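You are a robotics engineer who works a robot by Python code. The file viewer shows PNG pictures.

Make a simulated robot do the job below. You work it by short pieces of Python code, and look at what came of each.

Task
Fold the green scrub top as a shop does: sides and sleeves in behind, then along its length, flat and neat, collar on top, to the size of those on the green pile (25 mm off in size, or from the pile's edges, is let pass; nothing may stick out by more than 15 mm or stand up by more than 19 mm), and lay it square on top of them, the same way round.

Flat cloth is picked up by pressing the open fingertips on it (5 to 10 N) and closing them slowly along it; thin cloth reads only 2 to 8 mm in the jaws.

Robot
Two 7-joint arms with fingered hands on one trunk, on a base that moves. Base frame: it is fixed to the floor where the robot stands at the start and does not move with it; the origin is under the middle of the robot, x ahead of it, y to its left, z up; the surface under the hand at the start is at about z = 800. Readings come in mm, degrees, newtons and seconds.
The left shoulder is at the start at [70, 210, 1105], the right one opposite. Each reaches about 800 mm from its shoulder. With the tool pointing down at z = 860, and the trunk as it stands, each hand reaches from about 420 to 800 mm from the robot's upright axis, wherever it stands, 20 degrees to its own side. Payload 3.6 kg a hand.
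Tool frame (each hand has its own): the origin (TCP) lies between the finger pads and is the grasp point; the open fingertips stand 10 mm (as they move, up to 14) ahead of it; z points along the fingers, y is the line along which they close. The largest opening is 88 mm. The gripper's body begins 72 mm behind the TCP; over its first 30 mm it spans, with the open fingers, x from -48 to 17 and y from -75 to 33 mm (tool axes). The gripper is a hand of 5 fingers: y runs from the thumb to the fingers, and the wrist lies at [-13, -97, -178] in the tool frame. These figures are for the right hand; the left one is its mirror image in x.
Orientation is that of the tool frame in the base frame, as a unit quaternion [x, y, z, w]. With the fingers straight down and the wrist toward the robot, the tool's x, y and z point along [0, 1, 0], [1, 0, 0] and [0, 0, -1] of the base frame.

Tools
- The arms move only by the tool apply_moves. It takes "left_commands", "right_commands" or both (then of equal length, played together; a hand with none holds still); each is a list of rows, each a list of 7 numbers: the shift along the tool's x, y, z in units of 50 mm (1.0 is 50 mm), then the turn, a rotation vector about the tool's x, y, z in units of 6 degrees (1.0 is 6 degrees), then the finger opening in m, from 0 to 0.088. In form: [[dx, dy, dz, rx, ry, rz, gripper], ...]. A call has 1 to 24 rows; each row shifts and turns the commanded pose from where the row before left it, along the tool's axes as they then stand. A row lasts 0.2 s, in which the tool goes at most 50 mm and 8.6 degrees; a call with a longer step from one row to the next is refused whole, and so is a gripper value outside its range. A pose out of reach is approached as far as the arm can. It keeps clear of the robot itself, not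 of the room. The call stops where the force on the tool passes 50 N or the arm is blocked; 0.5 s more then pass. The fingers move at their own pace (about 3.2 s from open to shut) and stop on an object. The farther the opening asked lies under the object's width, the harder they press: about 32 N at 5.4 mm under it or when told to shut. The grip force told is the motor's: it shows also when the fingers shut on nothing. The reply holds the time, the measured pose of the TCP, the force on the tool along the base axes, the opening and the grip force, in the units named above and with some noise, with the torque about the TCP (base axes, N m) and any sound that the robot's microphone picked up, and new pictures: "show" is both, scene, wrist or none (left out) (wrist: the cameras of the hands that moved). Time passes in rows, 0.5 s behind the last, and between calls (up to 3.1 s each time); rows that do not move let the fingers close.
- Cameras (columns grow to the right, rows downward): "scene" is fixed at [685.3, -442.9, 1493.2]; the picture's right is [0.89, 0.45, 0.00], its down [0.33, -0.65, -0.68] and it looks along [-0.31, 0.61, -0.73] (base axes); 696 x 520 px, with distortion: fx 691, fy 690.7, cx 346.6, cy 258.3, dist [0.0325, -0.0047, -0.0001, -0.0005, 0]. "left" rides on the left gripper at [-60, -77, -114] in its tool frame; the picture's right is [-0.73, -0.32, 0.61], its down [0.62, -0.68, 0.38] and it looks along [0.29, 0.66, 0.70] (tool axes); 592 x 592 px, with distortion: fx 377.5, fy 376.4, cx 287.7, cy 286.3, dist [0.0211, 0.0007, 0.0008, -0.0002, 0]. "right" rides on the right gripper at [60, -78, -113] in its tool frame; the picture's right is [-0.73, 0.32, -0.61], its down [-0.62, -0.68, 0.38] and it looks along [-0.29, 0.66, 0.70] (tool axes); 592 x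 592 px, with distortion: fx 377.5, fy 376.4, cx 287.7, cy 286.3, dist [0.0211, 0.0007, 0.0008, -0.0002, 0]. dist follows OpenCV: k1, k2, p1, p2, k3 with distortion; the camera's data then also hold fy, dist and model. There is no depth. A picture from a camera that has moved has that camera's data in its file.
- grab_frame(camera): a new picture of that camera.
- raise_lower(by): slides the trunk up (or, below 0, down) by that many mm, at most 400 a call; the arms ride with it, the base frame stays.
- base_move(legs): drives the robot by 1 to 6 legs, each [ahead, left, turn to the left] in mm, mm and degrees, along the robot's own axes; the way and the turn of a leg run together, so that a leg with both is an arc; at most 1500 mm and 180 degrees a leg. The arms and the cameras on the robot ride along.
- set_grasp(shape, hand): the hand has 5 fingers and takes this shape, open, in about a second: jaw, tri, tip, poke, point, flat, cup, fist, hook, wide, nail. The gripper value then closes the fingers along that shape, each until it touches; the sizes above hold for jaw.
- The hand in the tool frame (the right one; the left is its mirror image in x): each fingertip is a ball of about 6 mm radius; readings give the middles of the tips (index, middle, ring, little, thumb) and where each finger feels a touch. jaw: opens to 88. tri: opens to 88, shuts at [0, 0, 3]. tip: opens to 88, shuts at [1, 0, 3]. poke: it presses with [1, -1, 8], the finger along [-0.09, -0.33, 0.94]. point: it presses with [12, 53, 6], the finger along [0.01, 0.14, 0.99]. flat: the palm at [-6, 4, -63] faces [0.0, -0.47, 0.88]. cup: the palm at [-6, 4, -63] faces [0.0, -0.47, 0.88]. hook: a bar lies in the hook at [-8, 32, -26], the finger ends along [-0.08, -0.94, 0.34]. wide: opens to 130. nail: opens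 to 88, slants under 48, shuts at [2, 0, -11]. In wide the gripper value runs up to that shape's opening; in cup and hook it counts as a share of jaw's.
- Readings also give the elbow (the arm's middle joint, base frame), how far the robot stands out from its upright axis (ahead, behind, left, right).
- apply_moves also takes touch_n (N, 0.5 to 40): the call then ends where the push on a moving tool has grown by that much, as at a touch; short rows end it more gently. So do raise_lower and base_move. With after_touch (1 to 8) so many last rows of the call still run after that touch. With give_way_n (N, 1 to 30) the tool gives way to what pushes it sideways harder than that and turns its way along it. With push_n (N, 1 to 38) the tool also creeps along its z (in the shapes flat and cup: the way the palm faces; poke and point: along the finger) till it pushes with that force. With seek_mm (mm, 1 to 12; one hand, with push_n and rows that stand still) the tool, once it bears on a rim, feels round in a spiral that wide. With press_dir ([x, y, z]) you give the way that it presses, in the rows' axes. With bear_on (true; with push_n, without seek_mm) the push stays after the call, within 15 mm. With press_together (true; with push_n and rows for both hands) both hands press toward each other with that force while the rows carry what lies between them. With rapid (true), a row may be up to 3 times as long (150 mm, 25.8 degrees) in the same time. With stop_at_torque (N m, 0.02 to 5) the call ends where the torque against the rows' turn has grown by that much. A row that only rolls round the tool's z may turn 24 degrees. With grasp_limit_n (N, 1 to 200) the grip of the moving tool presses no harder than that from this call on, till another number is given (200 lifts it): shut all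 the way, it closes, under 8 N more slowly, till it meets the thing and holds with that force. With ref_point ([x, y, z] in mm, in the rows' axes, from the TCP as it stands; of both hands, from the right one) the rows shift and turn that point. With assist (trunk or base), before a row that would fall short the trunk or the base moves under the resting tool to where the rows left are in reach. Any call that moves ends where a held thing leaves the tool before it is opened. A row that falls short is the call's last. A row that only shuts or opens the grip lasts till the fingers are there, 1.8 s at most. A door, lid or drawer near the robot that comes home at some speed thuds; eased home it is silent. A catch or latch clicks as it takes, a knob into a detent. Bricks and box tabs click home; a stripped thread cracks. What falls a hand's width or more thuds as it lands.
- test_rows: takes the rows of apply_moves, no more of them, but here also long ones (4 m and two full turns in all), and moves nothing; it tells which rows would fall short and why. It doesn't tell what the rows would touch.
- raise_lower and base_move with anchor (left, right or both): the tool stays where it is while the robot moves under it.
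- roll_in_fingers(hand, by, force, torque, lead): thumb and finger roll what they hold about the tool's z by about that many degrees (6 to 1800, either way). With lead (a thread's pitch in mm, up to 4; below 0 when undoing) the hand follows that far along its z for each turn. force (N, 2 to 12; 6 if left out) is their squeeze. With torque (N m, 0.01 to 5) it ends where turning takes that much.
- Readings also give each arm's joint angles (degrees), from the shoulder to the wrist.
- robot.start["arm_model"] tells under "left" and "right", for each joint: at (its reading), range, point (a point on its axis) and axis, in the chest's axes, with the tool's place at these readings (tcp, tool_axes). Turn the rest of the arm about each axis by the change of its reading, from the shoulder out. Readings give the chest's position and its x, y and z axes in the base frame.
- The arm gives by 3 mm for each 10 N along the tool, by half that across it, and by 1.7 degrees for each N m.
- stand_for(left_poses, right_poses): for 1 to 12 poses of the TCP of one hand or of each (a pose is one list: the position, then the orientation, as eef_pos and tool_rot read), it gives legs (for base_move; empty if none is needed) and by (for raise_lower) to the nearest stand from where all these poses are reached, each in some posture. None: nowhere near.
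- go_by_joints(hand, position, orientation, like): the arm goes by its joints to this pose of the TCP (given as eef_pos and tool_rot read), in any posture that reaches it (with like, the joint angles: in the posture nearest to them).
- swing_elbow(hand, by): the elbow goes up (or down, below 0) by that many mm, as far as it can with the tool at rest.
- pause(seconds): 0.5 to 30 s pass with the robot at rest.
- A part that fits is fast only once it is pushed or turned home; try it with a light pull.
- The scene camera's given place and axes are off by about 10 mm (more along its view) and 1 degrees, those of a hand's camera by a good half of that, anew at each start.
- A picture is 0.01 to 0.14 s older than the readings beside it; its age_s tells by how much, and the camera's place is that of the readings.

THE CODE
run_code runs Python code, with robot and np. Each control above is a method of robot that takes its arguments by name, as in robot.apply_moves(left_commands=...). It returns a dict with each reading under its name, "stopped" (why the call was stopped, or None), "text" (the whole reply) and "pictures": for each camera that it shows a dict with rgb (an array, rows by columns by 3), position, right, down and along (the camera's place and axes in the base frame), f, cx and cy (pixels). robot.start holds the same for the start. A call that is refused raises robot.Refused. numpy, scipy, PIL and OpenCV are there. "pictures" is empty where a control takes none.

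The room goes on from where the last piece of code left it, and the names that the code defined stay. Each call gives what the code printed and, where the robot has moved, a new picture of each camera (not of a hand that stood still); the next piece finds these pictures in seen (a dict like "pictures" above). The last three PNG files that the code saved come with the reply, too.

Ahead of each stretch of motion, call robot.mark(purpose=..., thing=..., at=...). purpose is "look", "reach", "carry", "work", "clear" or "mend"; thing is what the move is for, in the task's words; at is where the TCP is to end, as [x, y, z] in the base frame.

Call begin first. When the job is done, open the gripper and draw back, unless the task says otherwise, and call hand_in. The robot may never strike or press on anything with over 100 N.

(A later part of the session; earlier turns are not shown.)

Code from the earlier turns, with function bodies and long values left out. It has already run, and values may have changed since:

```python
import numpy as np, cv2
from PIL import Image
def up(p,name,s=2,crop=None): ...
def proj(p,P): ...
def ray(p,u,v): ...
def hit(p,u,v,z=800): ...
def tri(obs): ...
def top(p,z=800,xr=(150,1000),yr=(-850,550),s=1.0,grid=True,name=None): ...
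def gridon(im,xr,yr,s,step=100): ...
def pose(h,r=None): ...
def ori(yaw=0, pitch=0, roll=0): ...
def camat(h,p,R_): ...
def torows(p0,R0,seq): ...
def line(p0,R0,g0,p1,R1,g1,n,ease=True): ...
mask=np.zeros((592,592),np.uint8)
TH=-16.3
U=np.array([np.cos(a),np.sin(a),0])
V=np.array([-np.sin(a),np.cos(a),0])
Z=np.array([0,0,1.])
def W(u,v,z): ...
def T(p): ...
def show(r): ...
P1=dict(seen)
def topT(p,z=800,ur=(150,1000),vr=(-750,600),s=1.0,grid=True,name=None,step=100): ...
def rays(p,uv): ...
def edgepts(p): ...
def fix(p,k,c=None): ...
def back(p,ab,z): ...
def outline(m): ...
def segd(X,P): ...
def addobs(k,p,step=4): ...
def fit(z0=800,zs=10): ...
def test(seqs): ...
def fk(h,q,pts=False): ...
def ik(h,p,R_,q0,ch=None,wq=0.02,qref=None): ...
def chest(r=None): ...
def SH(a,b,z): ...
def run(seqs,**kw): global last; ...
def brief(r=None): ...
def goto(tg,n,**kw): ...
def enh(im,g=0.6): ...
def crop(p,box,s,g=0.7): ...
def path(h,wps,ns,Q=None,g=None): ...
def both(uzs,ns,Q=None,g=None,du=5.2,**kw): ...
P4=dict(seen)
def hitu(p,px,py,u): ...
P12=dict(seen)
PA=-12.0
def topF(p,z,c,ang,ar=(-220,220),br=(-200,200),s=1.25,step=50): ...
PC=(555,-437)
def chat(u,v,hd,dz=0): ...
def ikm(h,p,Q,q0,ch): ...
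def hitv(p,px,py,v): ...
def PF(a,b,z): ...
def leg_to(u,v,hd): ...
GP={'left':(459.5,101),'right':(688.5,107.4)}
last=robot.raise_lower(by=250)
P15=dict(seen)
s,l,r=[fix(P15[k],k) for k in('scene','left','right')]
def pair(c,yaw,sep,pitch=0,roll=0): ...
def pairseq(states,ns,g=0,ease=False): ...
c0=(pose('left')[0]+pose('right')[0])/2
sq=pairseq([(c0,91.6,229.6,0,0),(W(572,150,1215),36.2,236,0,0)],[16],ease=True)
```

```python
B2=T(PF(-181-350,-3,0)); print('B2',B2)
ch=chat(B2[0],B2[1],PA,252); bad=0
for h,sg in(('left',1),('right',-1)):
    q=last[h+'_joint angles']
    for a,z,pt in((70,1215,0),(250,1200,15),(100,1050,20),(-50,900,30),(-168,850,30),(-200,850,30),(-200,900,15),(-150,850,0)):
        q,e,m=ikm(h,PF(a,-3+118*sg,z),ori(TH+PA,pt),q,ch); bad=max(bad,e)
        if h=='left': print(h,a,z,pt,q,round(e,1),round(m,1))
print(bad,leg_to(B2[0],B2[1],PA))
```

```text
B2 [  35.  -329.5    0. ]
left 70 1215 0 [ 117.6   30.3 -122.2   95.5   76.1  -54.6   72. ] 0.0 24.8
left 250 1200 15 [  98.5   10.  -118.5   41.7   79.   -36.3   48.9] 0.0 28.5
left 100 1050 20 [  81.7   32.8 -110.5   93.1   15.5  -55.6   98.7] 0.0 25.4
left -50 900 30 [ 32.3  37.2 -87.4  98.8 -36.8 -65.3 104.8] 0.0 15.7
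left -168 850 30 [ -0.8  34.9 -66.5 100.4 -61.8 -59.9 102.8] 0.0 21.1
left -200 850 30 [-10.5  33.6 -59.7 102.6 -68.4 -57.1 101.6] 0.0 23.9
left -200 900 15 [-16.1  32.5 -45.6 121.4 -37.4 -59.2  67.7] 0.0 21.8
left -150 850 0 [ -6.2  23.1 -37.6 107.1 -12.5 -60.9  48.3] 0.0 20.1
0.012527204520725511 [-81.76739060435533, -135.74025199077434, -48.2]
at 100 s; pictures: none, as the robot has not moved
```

```python
Image.fromarray(np.vstack([topT(fix(P['right'],'right'),801,(200,1100),(-1500,0),0.6) for P in(P1,P4)])).save('a.png')
r4=fix(P4['right'],'right')
for px in((525,505),(530,560),(533,590),(545,560),(555,590)): print(px,T(hit(r4,*px,801)))
r12=fix(P12['right'],'right')
for px in((520,510),(530,590),(550,590)): print(px,T(hit(r12,*px,801)))
for h in('left','right'): print(T(last[h+'_elbow']),last['stands out'])
```

```text
(525, 505) [ 741.2 -938.2  801. ]
(530, 560) [ 650.6 -938.4  801. ]
(533, 590) [ 607.8 -939.   801. ]
(545, 560) [ 671.8 -991.8  801. ]
(555, 590) [  635.5 -1015.2   801. ]
(520, 510) [ 577.9 -641.   801. ]
(530, 590) [ 501.9 -649.6  801. ]
(550, 590) [ 518.4 -693.   801. ]
[ 144.1  273.4 1485. ] [640.0, 270.0, 410.0, 450.0]
[ 566.5 -305.3 1428. ] [640.0, 270.0, 410.0, 450.0]
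at 100 s; pictures: a.png
```

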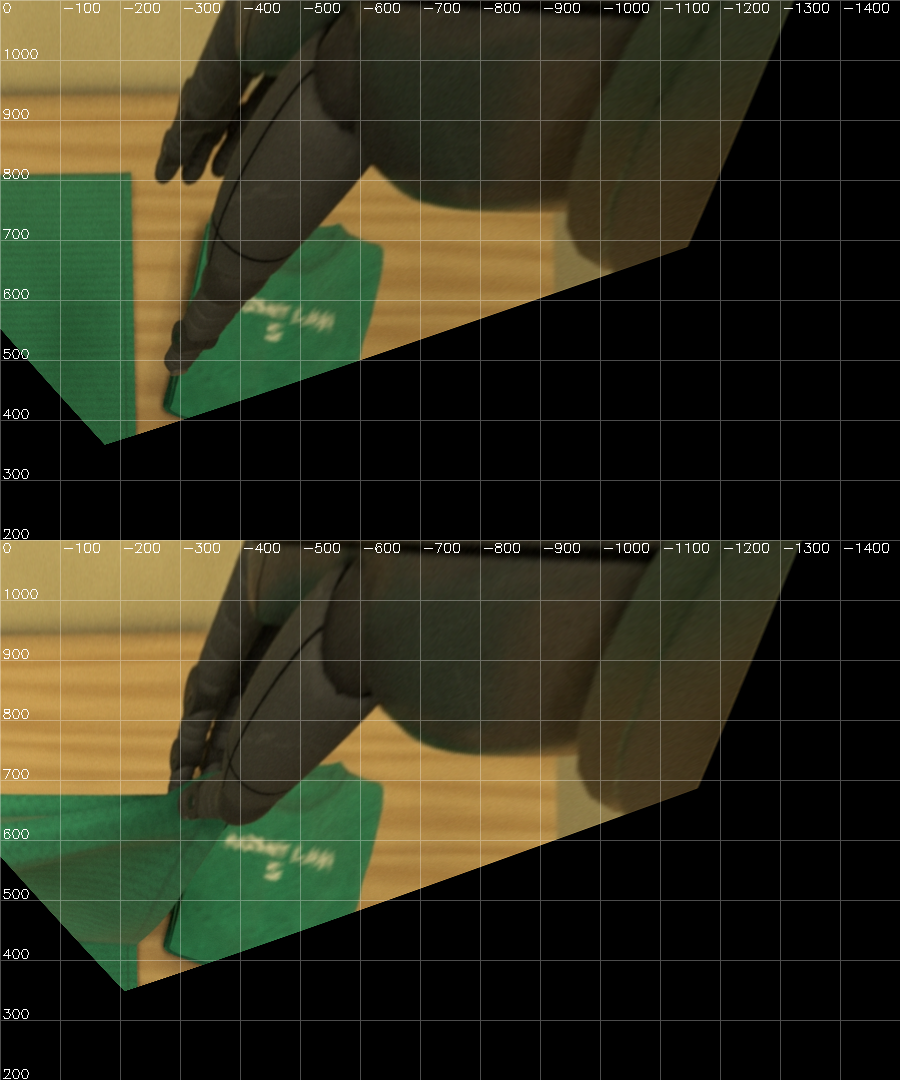

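```python
robot.mark(purpose='carry',thing='green scrub top',at=PF(60,-121,1215).tolist())
last=robot.base_move(legs=[leg_to(B2[0],B2[1],PA)]); brief(); print(last['robot x, y, heading'],T(np.r_[last['robot x, y, heading'][:2],0]))
def toPF(p):
    t=T(p); an=np.radians(PA); du,dv=t[0]-PC[0],t[1]-PC[1]; return np.array([du*np.cos(an)+dv*np.sin(an),-du*np.sin(an)+dv*np.cos(an),t[2]])
for h in GP: print(h,toPF(pose(h)[0]))
```

```text
left [ 635.6 -353.  1215.5] F [-0.5, -1.7, -0.9] w 0.8 gf 32.2 q [120.4, 29.1, -124.2, 99.5, 75.8, -54.4, 77.0]
right [ 587.4 -582.5 1215.5] F [0.4, 0.7, -0.4] w 6.4 gf 32.3 q [107.6, 38.2, -106.5, 100.4, 68.4, -65.8, 69.2]
t 102.9 chest [-55.2, -332.7, 1357.6] stopped None
   left_fingertips: [[-4.1, 13.7, 4.0], [11.8, 6.2, 2.9], [23.1, 1.7, -0.2], [35.3, 3.2, -10.2], [-9.0, 3.3, -1.7]]
   right_fingertips: [[5.0, 14.4, 3.5], [-8.9, 11.1, 3.9], [-22.2, 4.4, 0.5], [-35.9, 5.6, -10.1], [-0.2, -3.4, 0.0]]
[-61.6, -330.4, -28.3] [  33.6 -334.4    0. ]
left [  61.4   98.9 1215.5]
right [  62.  -135.6 1215.5]
at 103 s; pictures: scene, right, left
```

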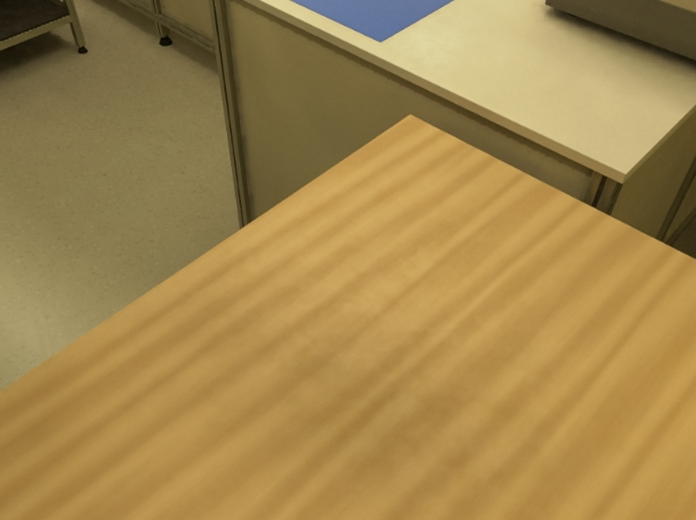

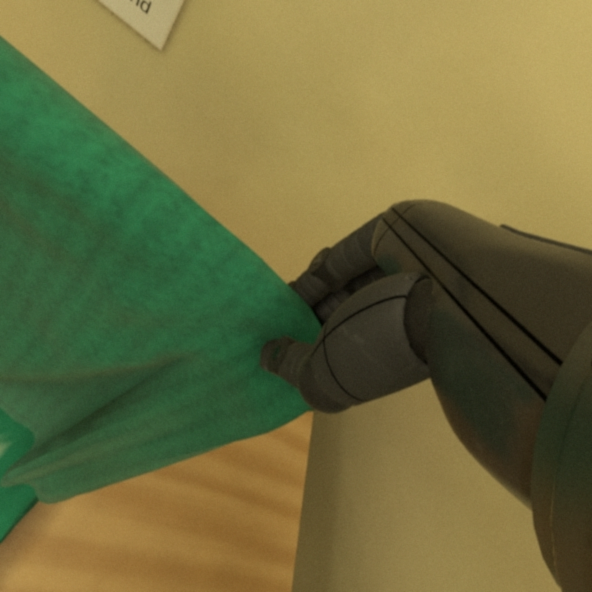

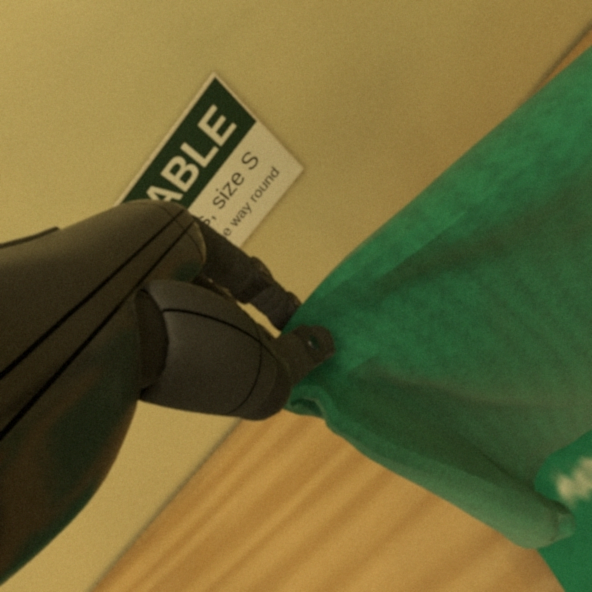

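```python
P16=dict(seen)
Image.fromarray(np.hstack([crop(P['left'],(230,260,400,450),5,0.5) for P in(P15,P16)])).save('a.png')
ims=[topF(fix(P16[k],k),824,PC,PA,(-220,260),(-260,260)) for k in('left','right')]
Image.fromarray(np.hstack(ims)).save('b.png')
```

```text
at 103 s; pictures: a.png, b.png
```

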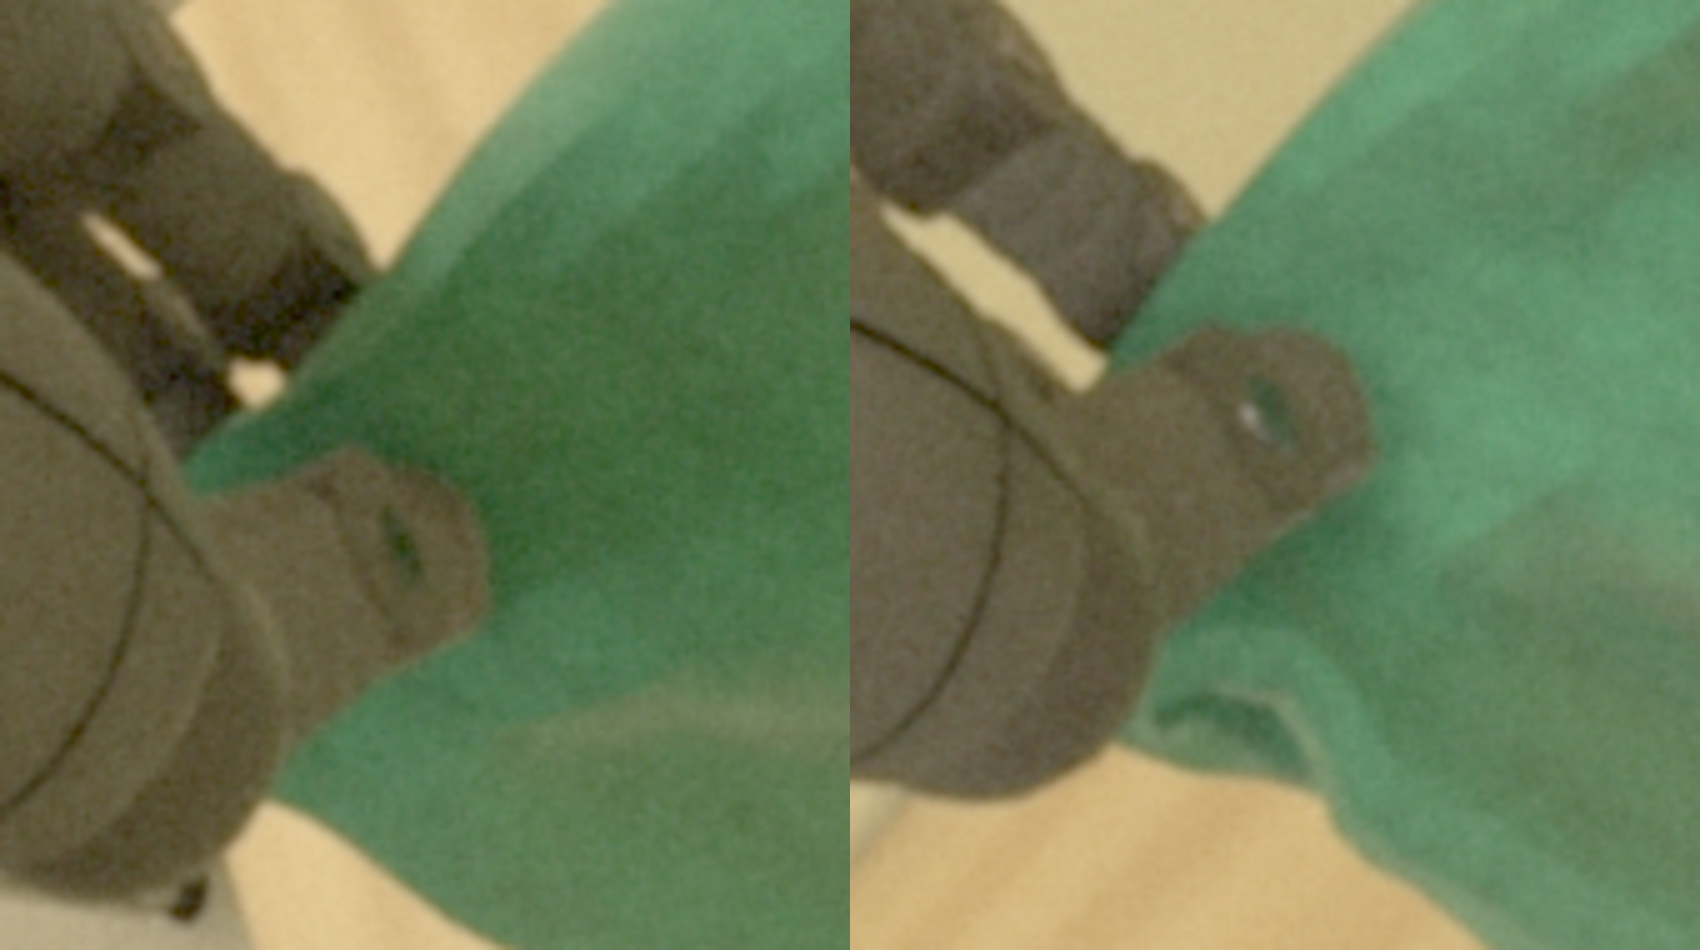

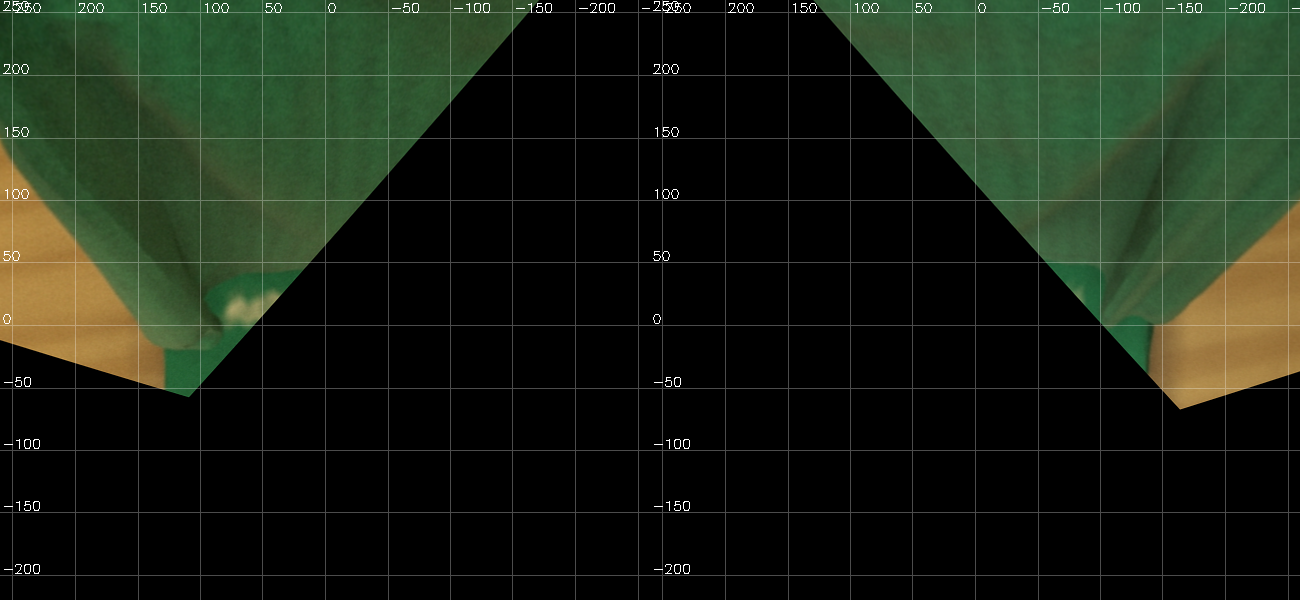

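```python
c0=(pose('left')[0]+pose('right')[0])/2
B0=-2.5
sts=[(c0,PA,234.5,0,0),(PF(85,-14,1215),PA,228,1,0),(PF(190,B0,1208),PA,228,8,0),(PF(215,B0,1185),PA,228,11,0),(PF(205,B0,1160),PA,228,12,0),(PF(172,B0,1128),PA,228,13,0),
     (PF(20,B0,1000),PA,228,20,0),(PF(-90,B0,905),PA,228,26,0),(PF(-135,B0,868),PA,228,29,0),(PF(-158,B0,857),PA,228,30,0)]
sq=pairseq(sts,[1,4,2,1,1,6,5,2,2])
r=robot.test_rows(**{h+'_commands':torows(*pose(h),sq[h]) for h in sq}); print(r['text'])
if r['text'].startswith('every row'):
    robot.mark(purpose='carry',thing='green scrub top',at=sq['right'][-1][0].tolist())
    run(sq); brief()
    for h in GP: print(h,toPF(pose(h)[0]))
```

```text
every row is in reach
left fingertips at the last pose, as now bent (base frame): [[334.0, -414.0, 859.0], [335.0, -395.0, 857.0], [336.0, -382.0, 857.0], [338.0, -371.0, 867.0], [321.0, -411.0, 860.0]]
right fingertips at the last pose, as now bent (base frame): [[230.0, -605.0, 860.0], [221.0, -616.0, 859.0], [208.0, -625.0, 859.0], [198.0, -635.0, 869.0], [213.0, -602.0, 855.0]]
left [ 422.7 -294.7  857.4] F [0.4, -0.4, 1.4] w 0.0 gf 32.1 q [22.8, 38.1, -96.5, 101.9, -50.0, -76.1, 113.3]
right [ 375.9 -517.5  857.7] F [2.0, -0.3, 2.0] w 6.4 gf 31.6 q [22.1, 37.2, -95.6, 101.7, -49.9, -76.4, 112.2]
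t 109.8 chest [-57.4, -330.2, 1357.6] stopped None
   left_fingertips: [[-5.1, 14.8, 5.4], [9.1, -6.2, -1.8], [22.6, -1.3, -0.1], [36.0, 0.2, -10.3], [-11.0, 6.6, -2.0]]
   right_fingertips: [[5.0, 14.4, 3.5], [-8.9, 11.1, 3.9], [-22.2, 4.4, 0.5], [-35.5, 5.1, -10.0], [1.2, -1.7, -0.3]]
   left joints allow a turn about the tool's z of: [120.0, -90.0]
   right joints allow a turn about the tool's z of: [80.0, -120.0]
left [-159.   111.7  857.4]
right [-158.5 -116.   857.7]
at 110 s; pictures: scene, right, left
```

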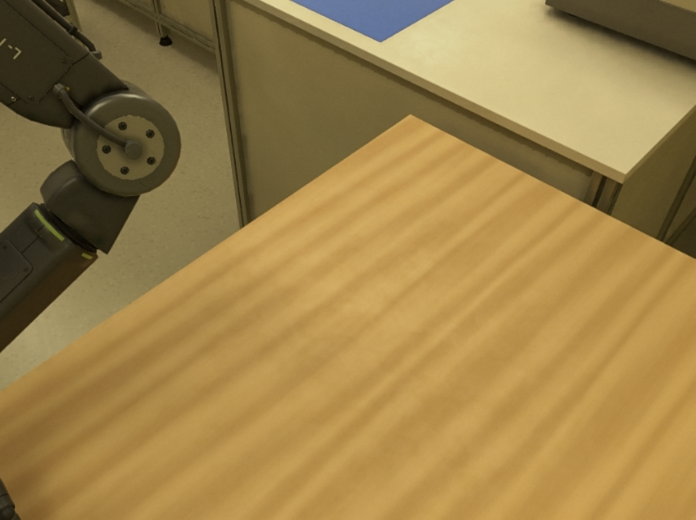

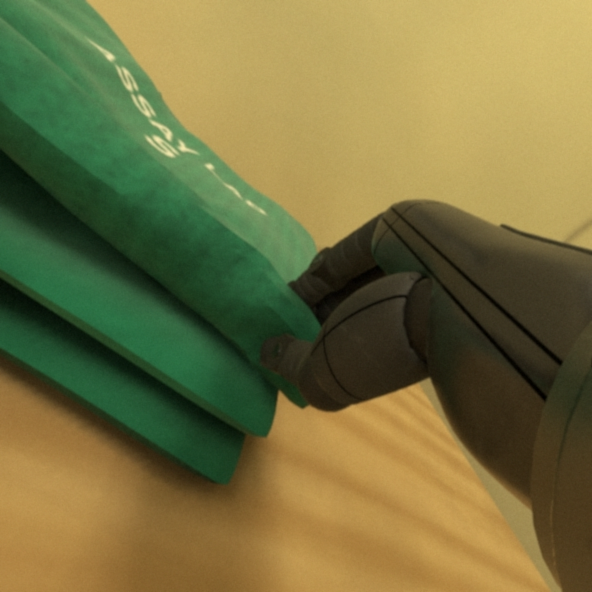

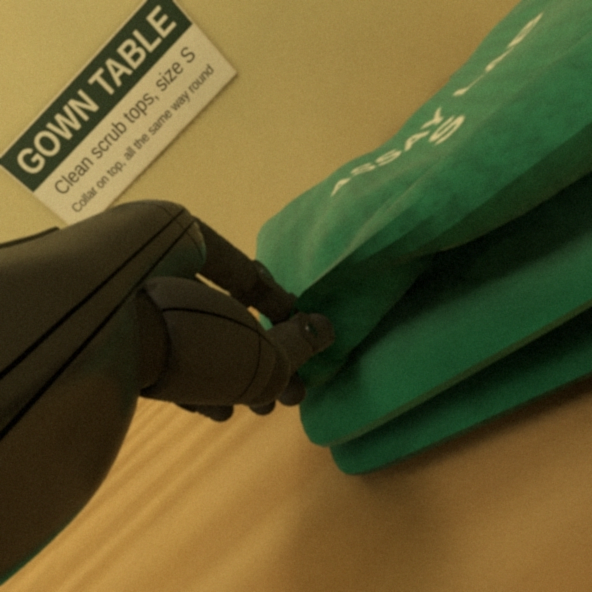

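```python
P17=dict(seen)
l,r=[fix(P17[k],k) for k in('left','right')]
print(toPF(l['position']),toPF(r['position']))
def level(p,f=520,w=1100,hh=520,pitch=-22,yaw=0):
    a=np.radians(TH+PA+yaw); fw=np.array([np.cos(a),np.sin(a),0]); rt=np.array([np.sin(a),-np.cos(a),0])
    al=fw*np.cos(np.radians(pitch))+Z*np.sin(np.radians(pitch)); dn=np.cross(al,rt)
    X,Y=np.meshgrid((np.arange(w)-w/2)/f,(np.arange(hh)-hh/2)/f)
    uv=proj(p,p['position']+100*(X[...,None]*rt+Y[...,None]*dn+al)); uv=np.nan_to_num(uv,nan=-10).astype(np.float32)
    im=cv2.remap(enh(p['rgb'],0.6),uv[...,0],uv[...,1],cv2.INTER_CUBIC)
    return dict(rgb=im,position=p['position'],right=rt,down=dn,along=al,f=f,fy=f,cx=w/2,cy=hh/2,dist=np.zeros(5))
lv,rv=level(l,700,1300,700),level(r,700,1300,700)
Image.fromarray(np.vstack([lv['rgb'],rv['rgb']])).save('a.png')
X,e=tri([(l,447,131),(r,158,146)]); print('S',toPF(X),e)
X,e=tri([(l,337,186),(r,103,52)]); print('A',toPF(X),e)
```

```text
[-279.7   52.7  915.8] [-290.4  -56.7  913.2]
S [-28.  -10.1 850.4] [0.6692638829729025, 0.6692638829727688]
A [ 18.2  60.9 862.6] [0.7580290387799609, 0.75802903877996]
at 110 s; pictures: a.png
```

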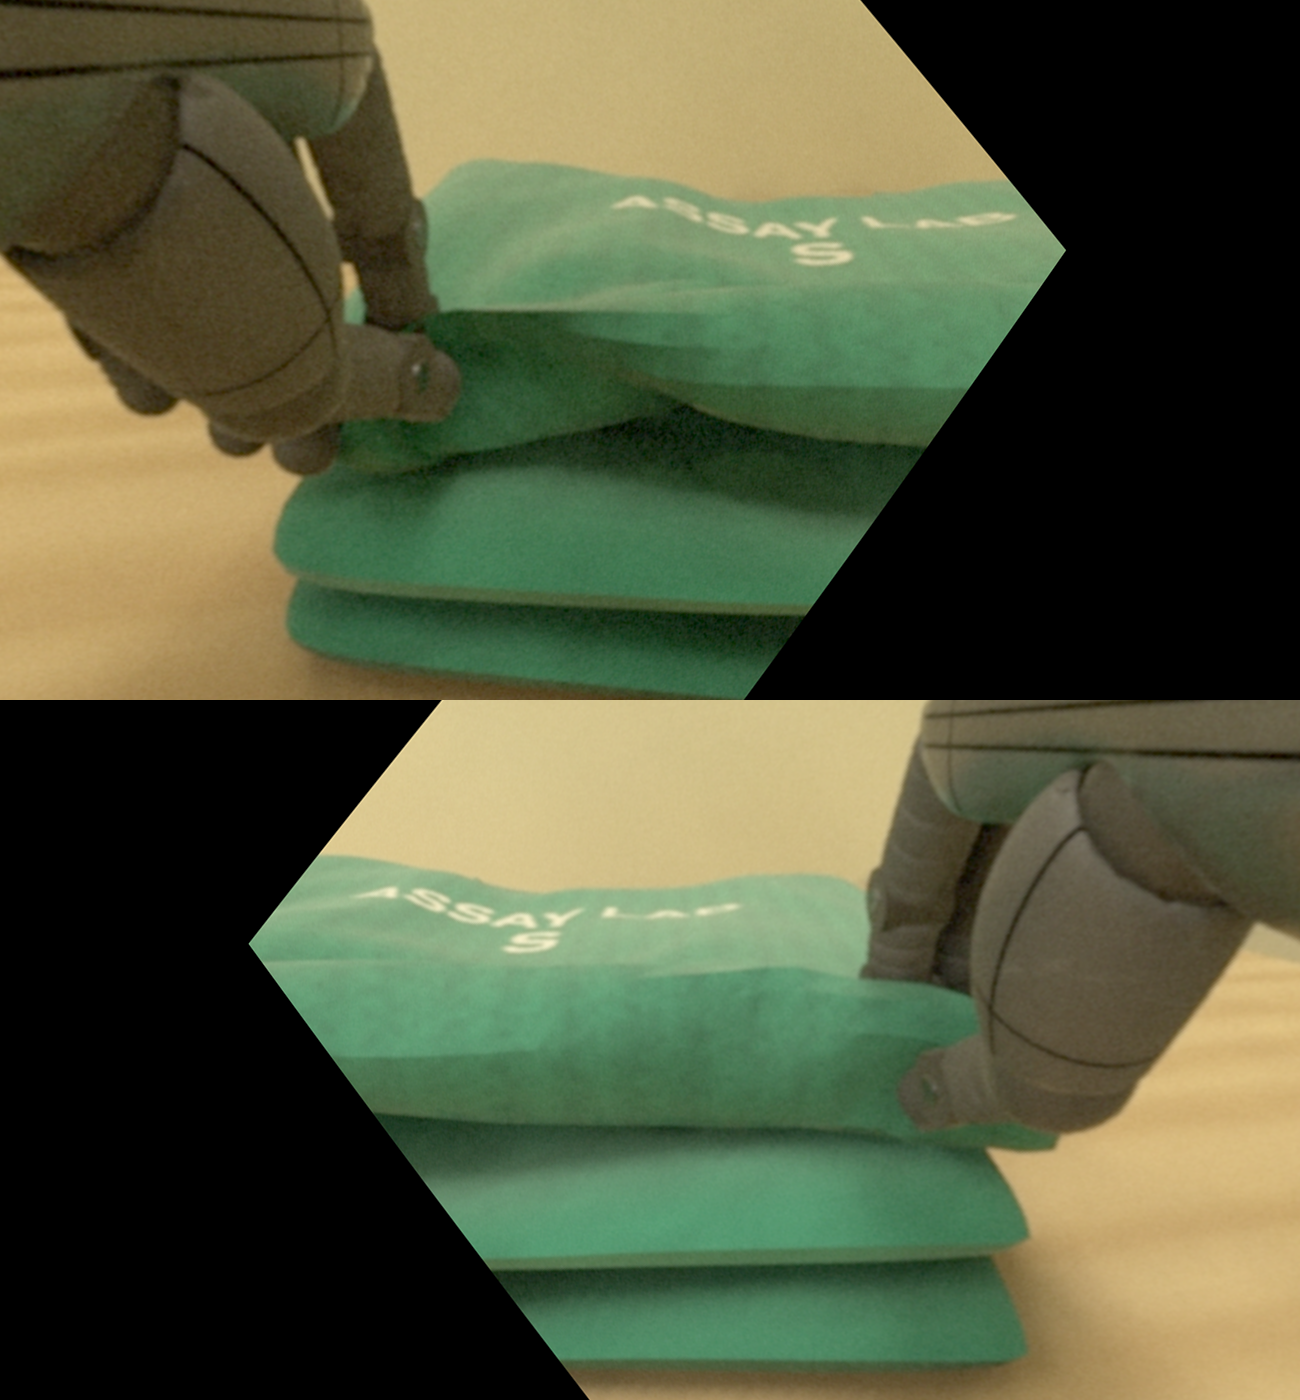

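```python
c0=(pose('left')[0]+pose('right')[0])/2
sts=[(c0,PA,228,30,0),(PF(-162,B0,852),PA,228,30,0),(PF(-177,B0,853),PA,228,30,0),(PF(-200,B0,872),PA,232,28,0),(PF(-215,B0,930),PA,280,16,0),(PF(-170,B0,1050),PA,380,0,0)]
sq=pairseq(sts,[2,6,4,4,7],g=[0,0.004,0.034,0.044,0.050,0.050])
r=robot.test_rows(**{h+'_commands':torows(*pose(h),sq[h]) for h in sq}); print(r['text'])
if r['text'].startswith('every row'):
    robot.mark(purpose='clear',thing='green scrub top',at=sq['right'][-1][0].tolist())
    run(sq); brief()
```

```text
left hand would fall short: row 22, 23 (row 22: joint 4, 6 at its end (1 is at the shoulder); short by 20.0 mm and 2.0 degrees; the last pose is in reach with the trunk moved by -300.0 mm; with assist the robot looks for a place from which the rows are in reach)
right hand would fall short: row 22, 23 (row 22: joint 4, 6 at its end (1 is at the shoulder); short by 21.0 mm and 2.0 degrees; the last pose is in reach with the trunk moved by -300.0 mm; with assist the robot looks for a place from which the rows are in reach)
left fingertips at the last pose, as now bent (base frame): [[360.0, -342.0, 1043.0], [347.0, -321.0, 1051.0], [359.0, -310.0, 1049.0], [367.0, -299.0, 1059.0], [351.0, -344.0, 1051.0]]
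right fingertips at the last pose, as now bent (base frame): [[183.0, -667.0, 1045.0], [174.0, -677.0, 1045.0], [162.0, -687.0, 1049.0], [155.0, -698.0, 1059.0], [167.0, -662.0, 1050.0]]
at 110 s; pictures: scene
```

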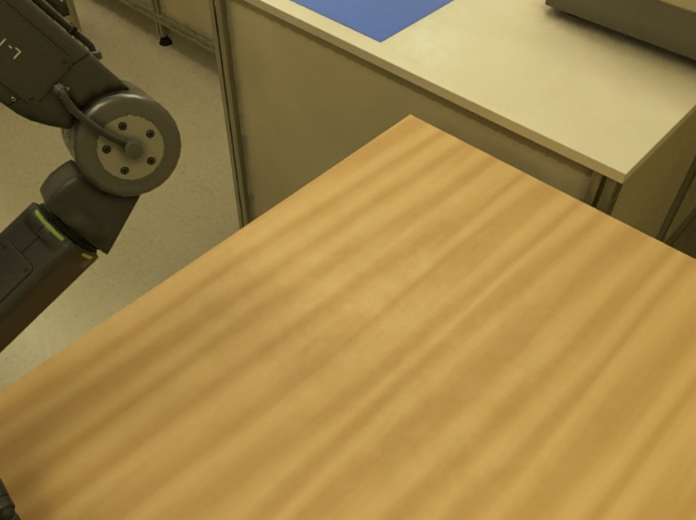

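```python
gridp=np.array([PF(a,b,850) for a in np.linspace(-185,175,13) for b in np.linspace(-145,140,11)])
def vis(h,p,Q):
    uv=proj(camat(h,p,Q),gridp); ok=~np.isnan(uv).any(1); uv=np.nan_to_num(uv); ok&=(uv.min(1)>0)&(uv.max(1)<591)
    uu=uv[:,0] if h=='right' else 591-uv[:,0]
    ok[ok]&=mask[uv[ok,1].astype(int),uu[ok].astype(int)]==0
    return ok
out=[]
for a in(-200,-170,-140,-110):
  for z in(970,1000,1030,1060):
    for sep in(300,380,460):
      for pt in(0,10):
        P=pair(PF(a,B0,z),PA,sep,pt); vl,vr=vis('left',*P['left']),vis('right',*P['right'])
        out.append(((vl|vr).mean()+(vl&vr).mean(),(vl|vr).mean(),(vl&vr).mean(),a,z,sep,pt))
out.sort(reverse=True); k=0
for sc_,un,bo,a,z,sep,pt in out[:60]:
    s2=sts[:-1]+[(PF(a,B0,z),PA,sep,pt,0)]
    sq=pairseq(s2,[2,6,4,4,7],g=[0,0.004,0.034,0.044,0.050,0.050])
    r=robot.test_rows(**{h+'_commands':torows(*pose(h),sq[h]) for h in sq})
    if r['text'].startswith('every'): print(round(un,2),round(bo,2),a,z,sep,pt); k+=1
    if k>5: break
```

```text
0.97 0.56 -200 1000 300 10
0.97 0.52 -200 970 300 10
0.99 0.5 -200 1000 300 0
0.93 0.48 -170 1000 300 10
0.99 0.41 -200 970 300 0
0.94 0.45 -170 970 300 10
at 110 s; pictures: scene
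```

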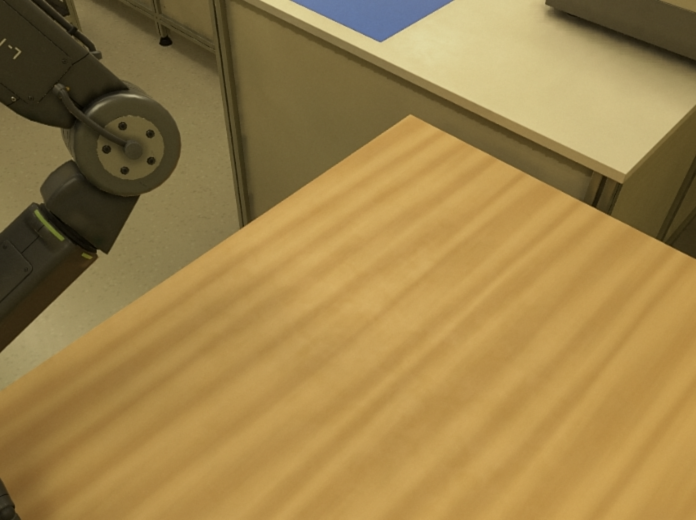

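```python
s2=sts[:-1]+[(PF(-200,B0,1000),PA,320,0,0)]
sq=pairseq(s2,[2,6,4,4,6],g=[0,0.004,0.034,0.044,0.050,0.050])
r=robot.test_rows(**{h+'_commands':torows(*pose(h),sq[h]) for h in sq}); print(r['text'][:200])
if r['text'].startswith('every row'):
    robot.mark(purpose='clear',thing='green scrub top',at=sq['right'][-1][0].tolist())
    run(sq); brief()
```

```text
every row is in reach
left fingertips at the last pose, as now bent (base frame): [[320.0, -355.0, 993.0], [307.0, -333.0, 1001.0], [318.0, -322.0, 999.0], [326.0, -311.0, 1009.0], [310.0, -356.0, 100
left [ 392.8 -242.6  999.2] F [-0.1, -0.3, -0.1] w 50.0 gf 0.0 q [-25.9, -1.2, -8.6, 143.0, -8.3, -80.3, 4.4]
right [ 324.5 -554.8  998.3] F [0.1, 0.2, -0.4] w 49.2 gf 0.1 q [-26.2, 1.2, -10.6, 143.1, -9.2, -80.1, 7.7]
t 117.8 chest [-58.4, -330.1, 1357.1] stopped None
   left_fingertips: [[-5.4, 31.0, 4.8], [9.1, 31.0, 4.0], [23.6, 31.2, -0.1], [36.2, 33.4, -10.3], [-0.1, -32.0, 2.2]]
   right_fingertips: [[5.3, 31.0, 2.8], [-10.0, 31.1, 3.3], [-22.5, 32.1, -0.3], [-35.7, 32.8, -10.2], [0.0, -32.1, 1.2]]
   left joints allow a turn about the tool's z of: [300.0, -10.0]
   right joints allow a turn about the tool's z of: [10.0, -300.0]
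at 118 s; pictures: scene, right, left
```

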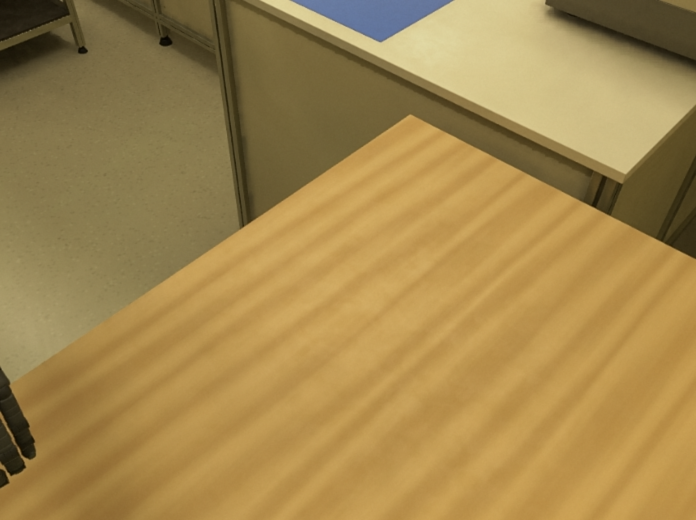

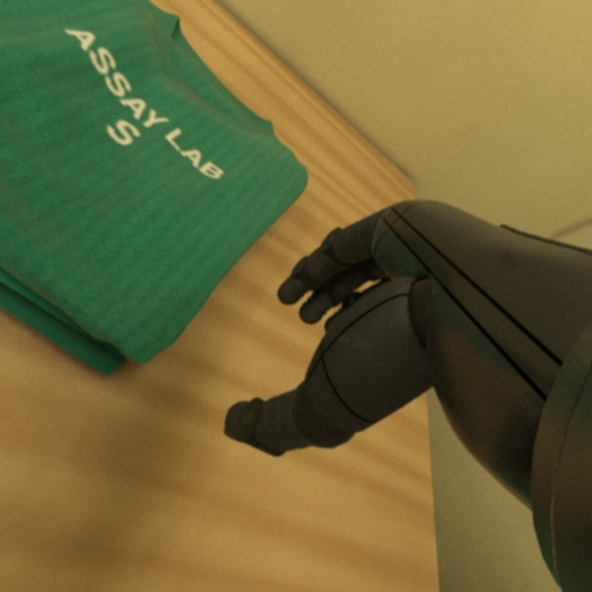

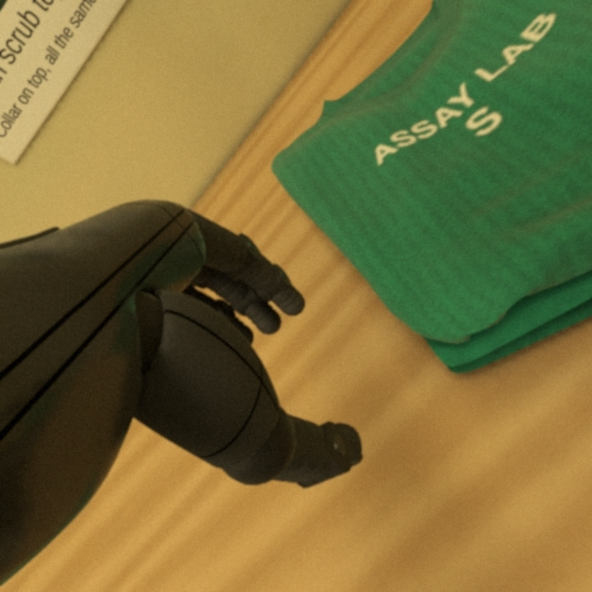

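```python
def grab(k,n=8):
    ps=[]
    for i in range(n):
        r=robot.grab_frame(camera=k); ps.append(r['pictures'][k])
    p=dict(ps[-1]); p['f32']=np.mean([q['rgb'].astype(np.float32) for q in ps],0); p['rgb']=np.clip(p['f32']+.5,0,255).astype(np.uint8)
    for key in('position','right','down','along'): p[key]=np.mean([q[key] for q in ps],0)
    return p
P18={k:grab(k) for k in('left','right')}
l,r=[fix(P18[k],k) for k in('left','right')]
Image.fromarray(np.hstack([topF(dict(p,rgb=enh(p['rgb'],.7)),852,PC,PA,(-230,230),(-200,200),1.8) for p in(l,r)])).save('a.png')
Image.fromarray(np.hstack([crop(l,(250,0,592,400),2,.6),crop(r,(0,0,342,400),2,.6)])).save('b.png')
```

```text
at 118 s; pictures: a.png, b.png
```

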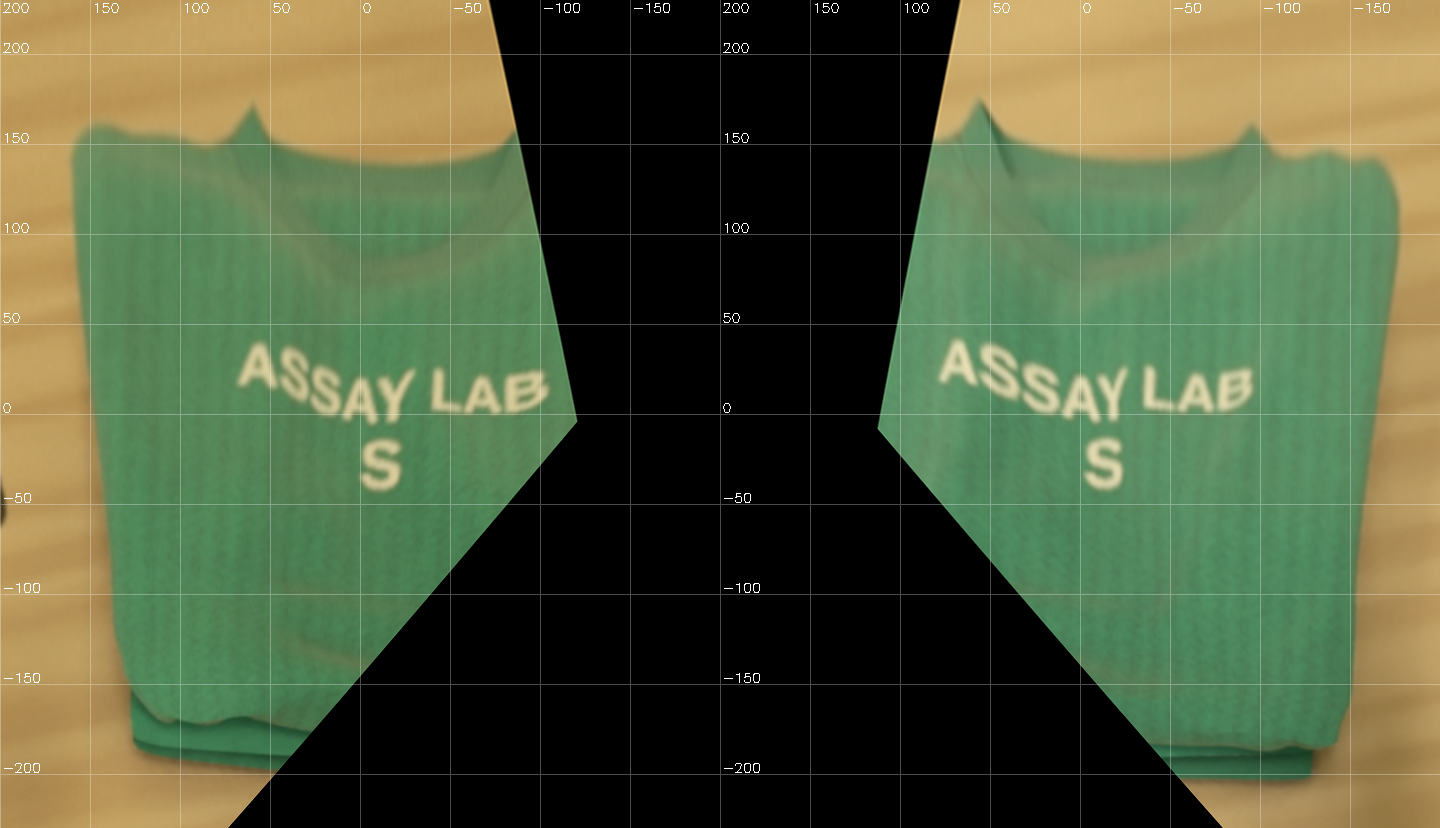

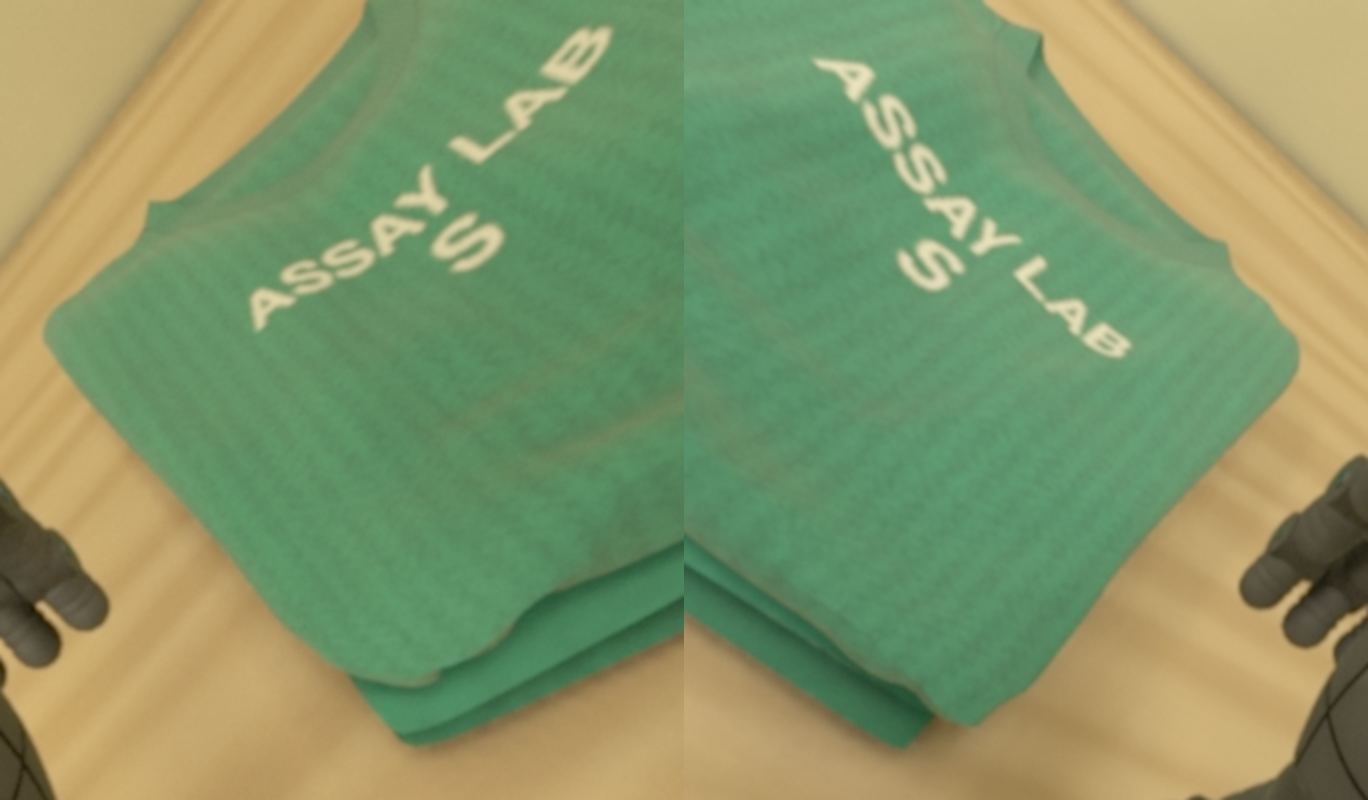

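```python
import matplotlib; matplotlib.use('Agg'); import matplotlib.pyplot as plt
def sweep(cams,ar=(-200,190),br=(-190,180),zr=(825,895),win=9,dz=1.0):
    A,B=np.meshgrid(np.arange(ar[1],ar[0],-1.),np.arange(br[1],br[0],-1.),indexing='ij')
    an=np.radians(PA); d=U*np.cos(an)+V*np.sin(an); n=-U*np.sin(an)+V*np.cos(an); zs=np.arange(zr[0],zr[1],dz); C=[]
    gs=[np.log(p.get('f32',p['rgb'].astype(np.float32)).sum(2)+10) for p in cams]
    for z in zs:
        ims=[];oks=[]
        for p,g in zip(cams,gs):
            uv=np.nan_to_num(proj(p,W(PC[0],PC[1],z)+A[...,None]*d+B[...,None]*n),nan=-10).astype(np.float32)
            im=cv2.remap(g,uv[...,0],uv[...,1],cv2.INTER_CUBIC,borderMode=cv2.BORDER_REPLICATE)
            im=cv2.GaussianBlur(im,(0,0),1.0)-cv2.GaussianBlur(im,(0,0),5); im=im/np.sqrt(cv2.GaussianBlur(im*im,(0,0),5)+2e-5)
            ims.append(im); oks.append((uv.min(2)>2)&(uv.max(2)<589))
        num=0;den=0
        for i in range(len(cams)):
            for j in range(i):
                m=(oks[i]&oks[j]).astype(np.float32); num=num+cv2.GaussianBlur(ims[i]*ims[j]*m,(0,0),win); den=den+cv2.GaussianBlur(m,(0,0),win)
        C.append(np.where(den>0.5,num/np.maximum(den,1e-3),-1))
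    C=np.array(C); return zs[C.argmax(0)],C.max(0),(br[1],br[0],ar[0],ar[1])
def plotH(H,Cq,ext,name,th=0.25,v=(835,885)):
    fig,ax=plt.subplots(1,2,figsize=(15,7.5)); m=ax[0].imshow(np.where(Cq>th,H,np.nan),extent=ext,cmap='turbo',vmin=v[0],vmax=v[1]); plt.colorbar(m,ax=ax[0]); ax[0].grid(alpha=.3)
    ax[1].imshow(Cq,extent=ext,vmin=0,vmax=.8); plt.tight_layout(); plt.savefig(name,dpi=90); plt.close()
try:
    H,Cq,ext=sweep([l,r]); plotH(H,Cq,ext,'h.png')
except Exception as e: print(e)
s=fix(P15['scene'],'scene')
for z in(850,865,880): print('collar-half far corner',T(hit(s,530,484,z)),T(hit(s,542,474,z)))
for z in(885,900,915):
    X=T(hit(s,448,485,z))-T(W(571,150,0)); an=np.radians(36.2); print(X[0]*np.cos(an)+X[1]*np.sin(an),-X[0]*np.sin(an)+X[1]*np.cos(an),z)
    X=T(hit(s,400,463,z+20))-T(W(571,150,0)); print('  hem',X[0]*np.cos(an)+X[1]*np.sin(an),-X[0]*np.sin(an)+X[1]*np.cos(an),z+20)
```

```text
Traceback (most recent call last):
  File "code54", line 2, in <module>
    import matplotlib; matplotlib.use('Agg'); import matplotlib.pyplot as plt
    ^^^^^^^^^^^^^^^^^
ModuleNotFoundError: No module named 'matplotlib'
at 118 s; pictures: none, as the robot has not moved
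```

```python
def sweep(cams,ar=(-200,190),br=(-190,180),zr=(825,895),win=9,dz=1.0):
    A,B=np.meshgrid(np.arange(ar[1],ar[0],-1.),np.arange(br[1],br[0],-1.),indexing='ij')
    an=np.radians(PA); d=U*np.cos(an)+V*np.sin(an); n=-U*np.sin(an)+V*np.cos(an); zs=np.arange(zr[0],zr[1],dz); C=[]
    gs=[np.log(p.get('f32',p['rgb'].astype(np.float32)).sum(2)+10).astype(np.float32) for p in cams]
    for z in zs:
        ims=[];oks=[]
        for p,g in zip(cams,gs):
            uv=np.nan_to_num(proj(p,W(PC[0],PC[1],z)+A[...,None]*d+B[...,None]*n),nan=-10).astype(np.float32)
            im=cv2.remap(g,uv[...,0],uv[...,1],cv2.INTER_CUBIC,borderMode=cv2.BORDER_REPLICATE)
            im=cv2.GaussianBlur(im,(0,0),1.0)-cv2.GaussianBlur(im,(0,0),5); im=im/np.sqrt(cv2.GaussianBlur(im*im,(0,0),5)+2e-5)
            ims.append(im); oks.append((uv.min(2)>2)&(uv.max(2)<589))
        num=0;den=0
        for i in range(len(cams)):
            for j in range(i):
                m=(oks[i]&oks[j]).astype(np.float32); num=num+cv2.GaussianBlur(ims[i]*ims[j]*m,(0,0),win); den=den+cv2.GaussianBlur(m,(0,0),win)
        C.append(np.where(den>0.5,num/np.maximum(den,1e-3),-1))
    C=np.array(C); return zs[C.argmax(0)],C.max(0),(ar,br)
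def plotH(H,Cq,ext,name,th=0.25,v=(835,885),s=2):
    im=cv2.applyColorMap(np.clip((H-v[0])/(v[1]-v[0])*255,0,255).astype(np.uint8),cv2.COLORMAP_TURBO)[...,::-1].copy(); im[Cq<th]=0
    im=cv2.resize(im,None,fx=s,fy=s,interpolation=cv2.INTER_NEAREST); im=gridon(im,ext[0],ext[1],s,50)
    for i in range(15,H.shape[0],25):
        for j in range(15,H.shape[1],25):
            if Cq[i,j]>=th: cv2.putText(im,str(int(H[i,j]-800)),(j*s-9,i*s+5),0,0.45,(0,0,0),1)
    Image.fromarray(im).save(name)
H,Cq,ext=sweep([l,r]); plotH(H,Cq,ext,'h.png')
s=fix(P15['scene'],'scene')
for z in(850,865,880): print('collar-half far corner',T(hit(s,530,484,z)),T(hit(s,542,474,z)))
for z in(885,900,915):
    X=T(hit(s,448,485,z))-T(W(571,150,0)); an=np.radians(36.2); print(X[0]*np.cos(an)+X[1]*np.sin(an),-X[0]*np.sin(an)+X[1]*np.cos(an),z)
    X=T(hit(s,400,463,z+20))-T(W(571,150,0)); print('  hem',X[0]*np.cos(an)+X[1]*np.sin(an),-X[0]*np.sin(an)+X[1]*np.cos(an),z+20)
```

```text
collar-half far corner [709.6 120.7 850. ] [712.4 138.  850. ]
collar-half far corner [711.4 112.5 865. ] [714.2 129.4 865. ]
collar-half far corner [713.2 104.3 880. ] [715.9 120.8 880. ]
10.432157539950296 -134.66083141777995 885
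  hem -36.273537369409134 -128.92069118472378 905
8.909994526464772 -142.07545322755294 900
  hem -36.67164155192211 -136.7284732322388 920
7.387831512979062 -149.49007503732577 915
  hem -37.06974573443511 -144.53625527975365 935
at 118 s; pictures: h.png
```

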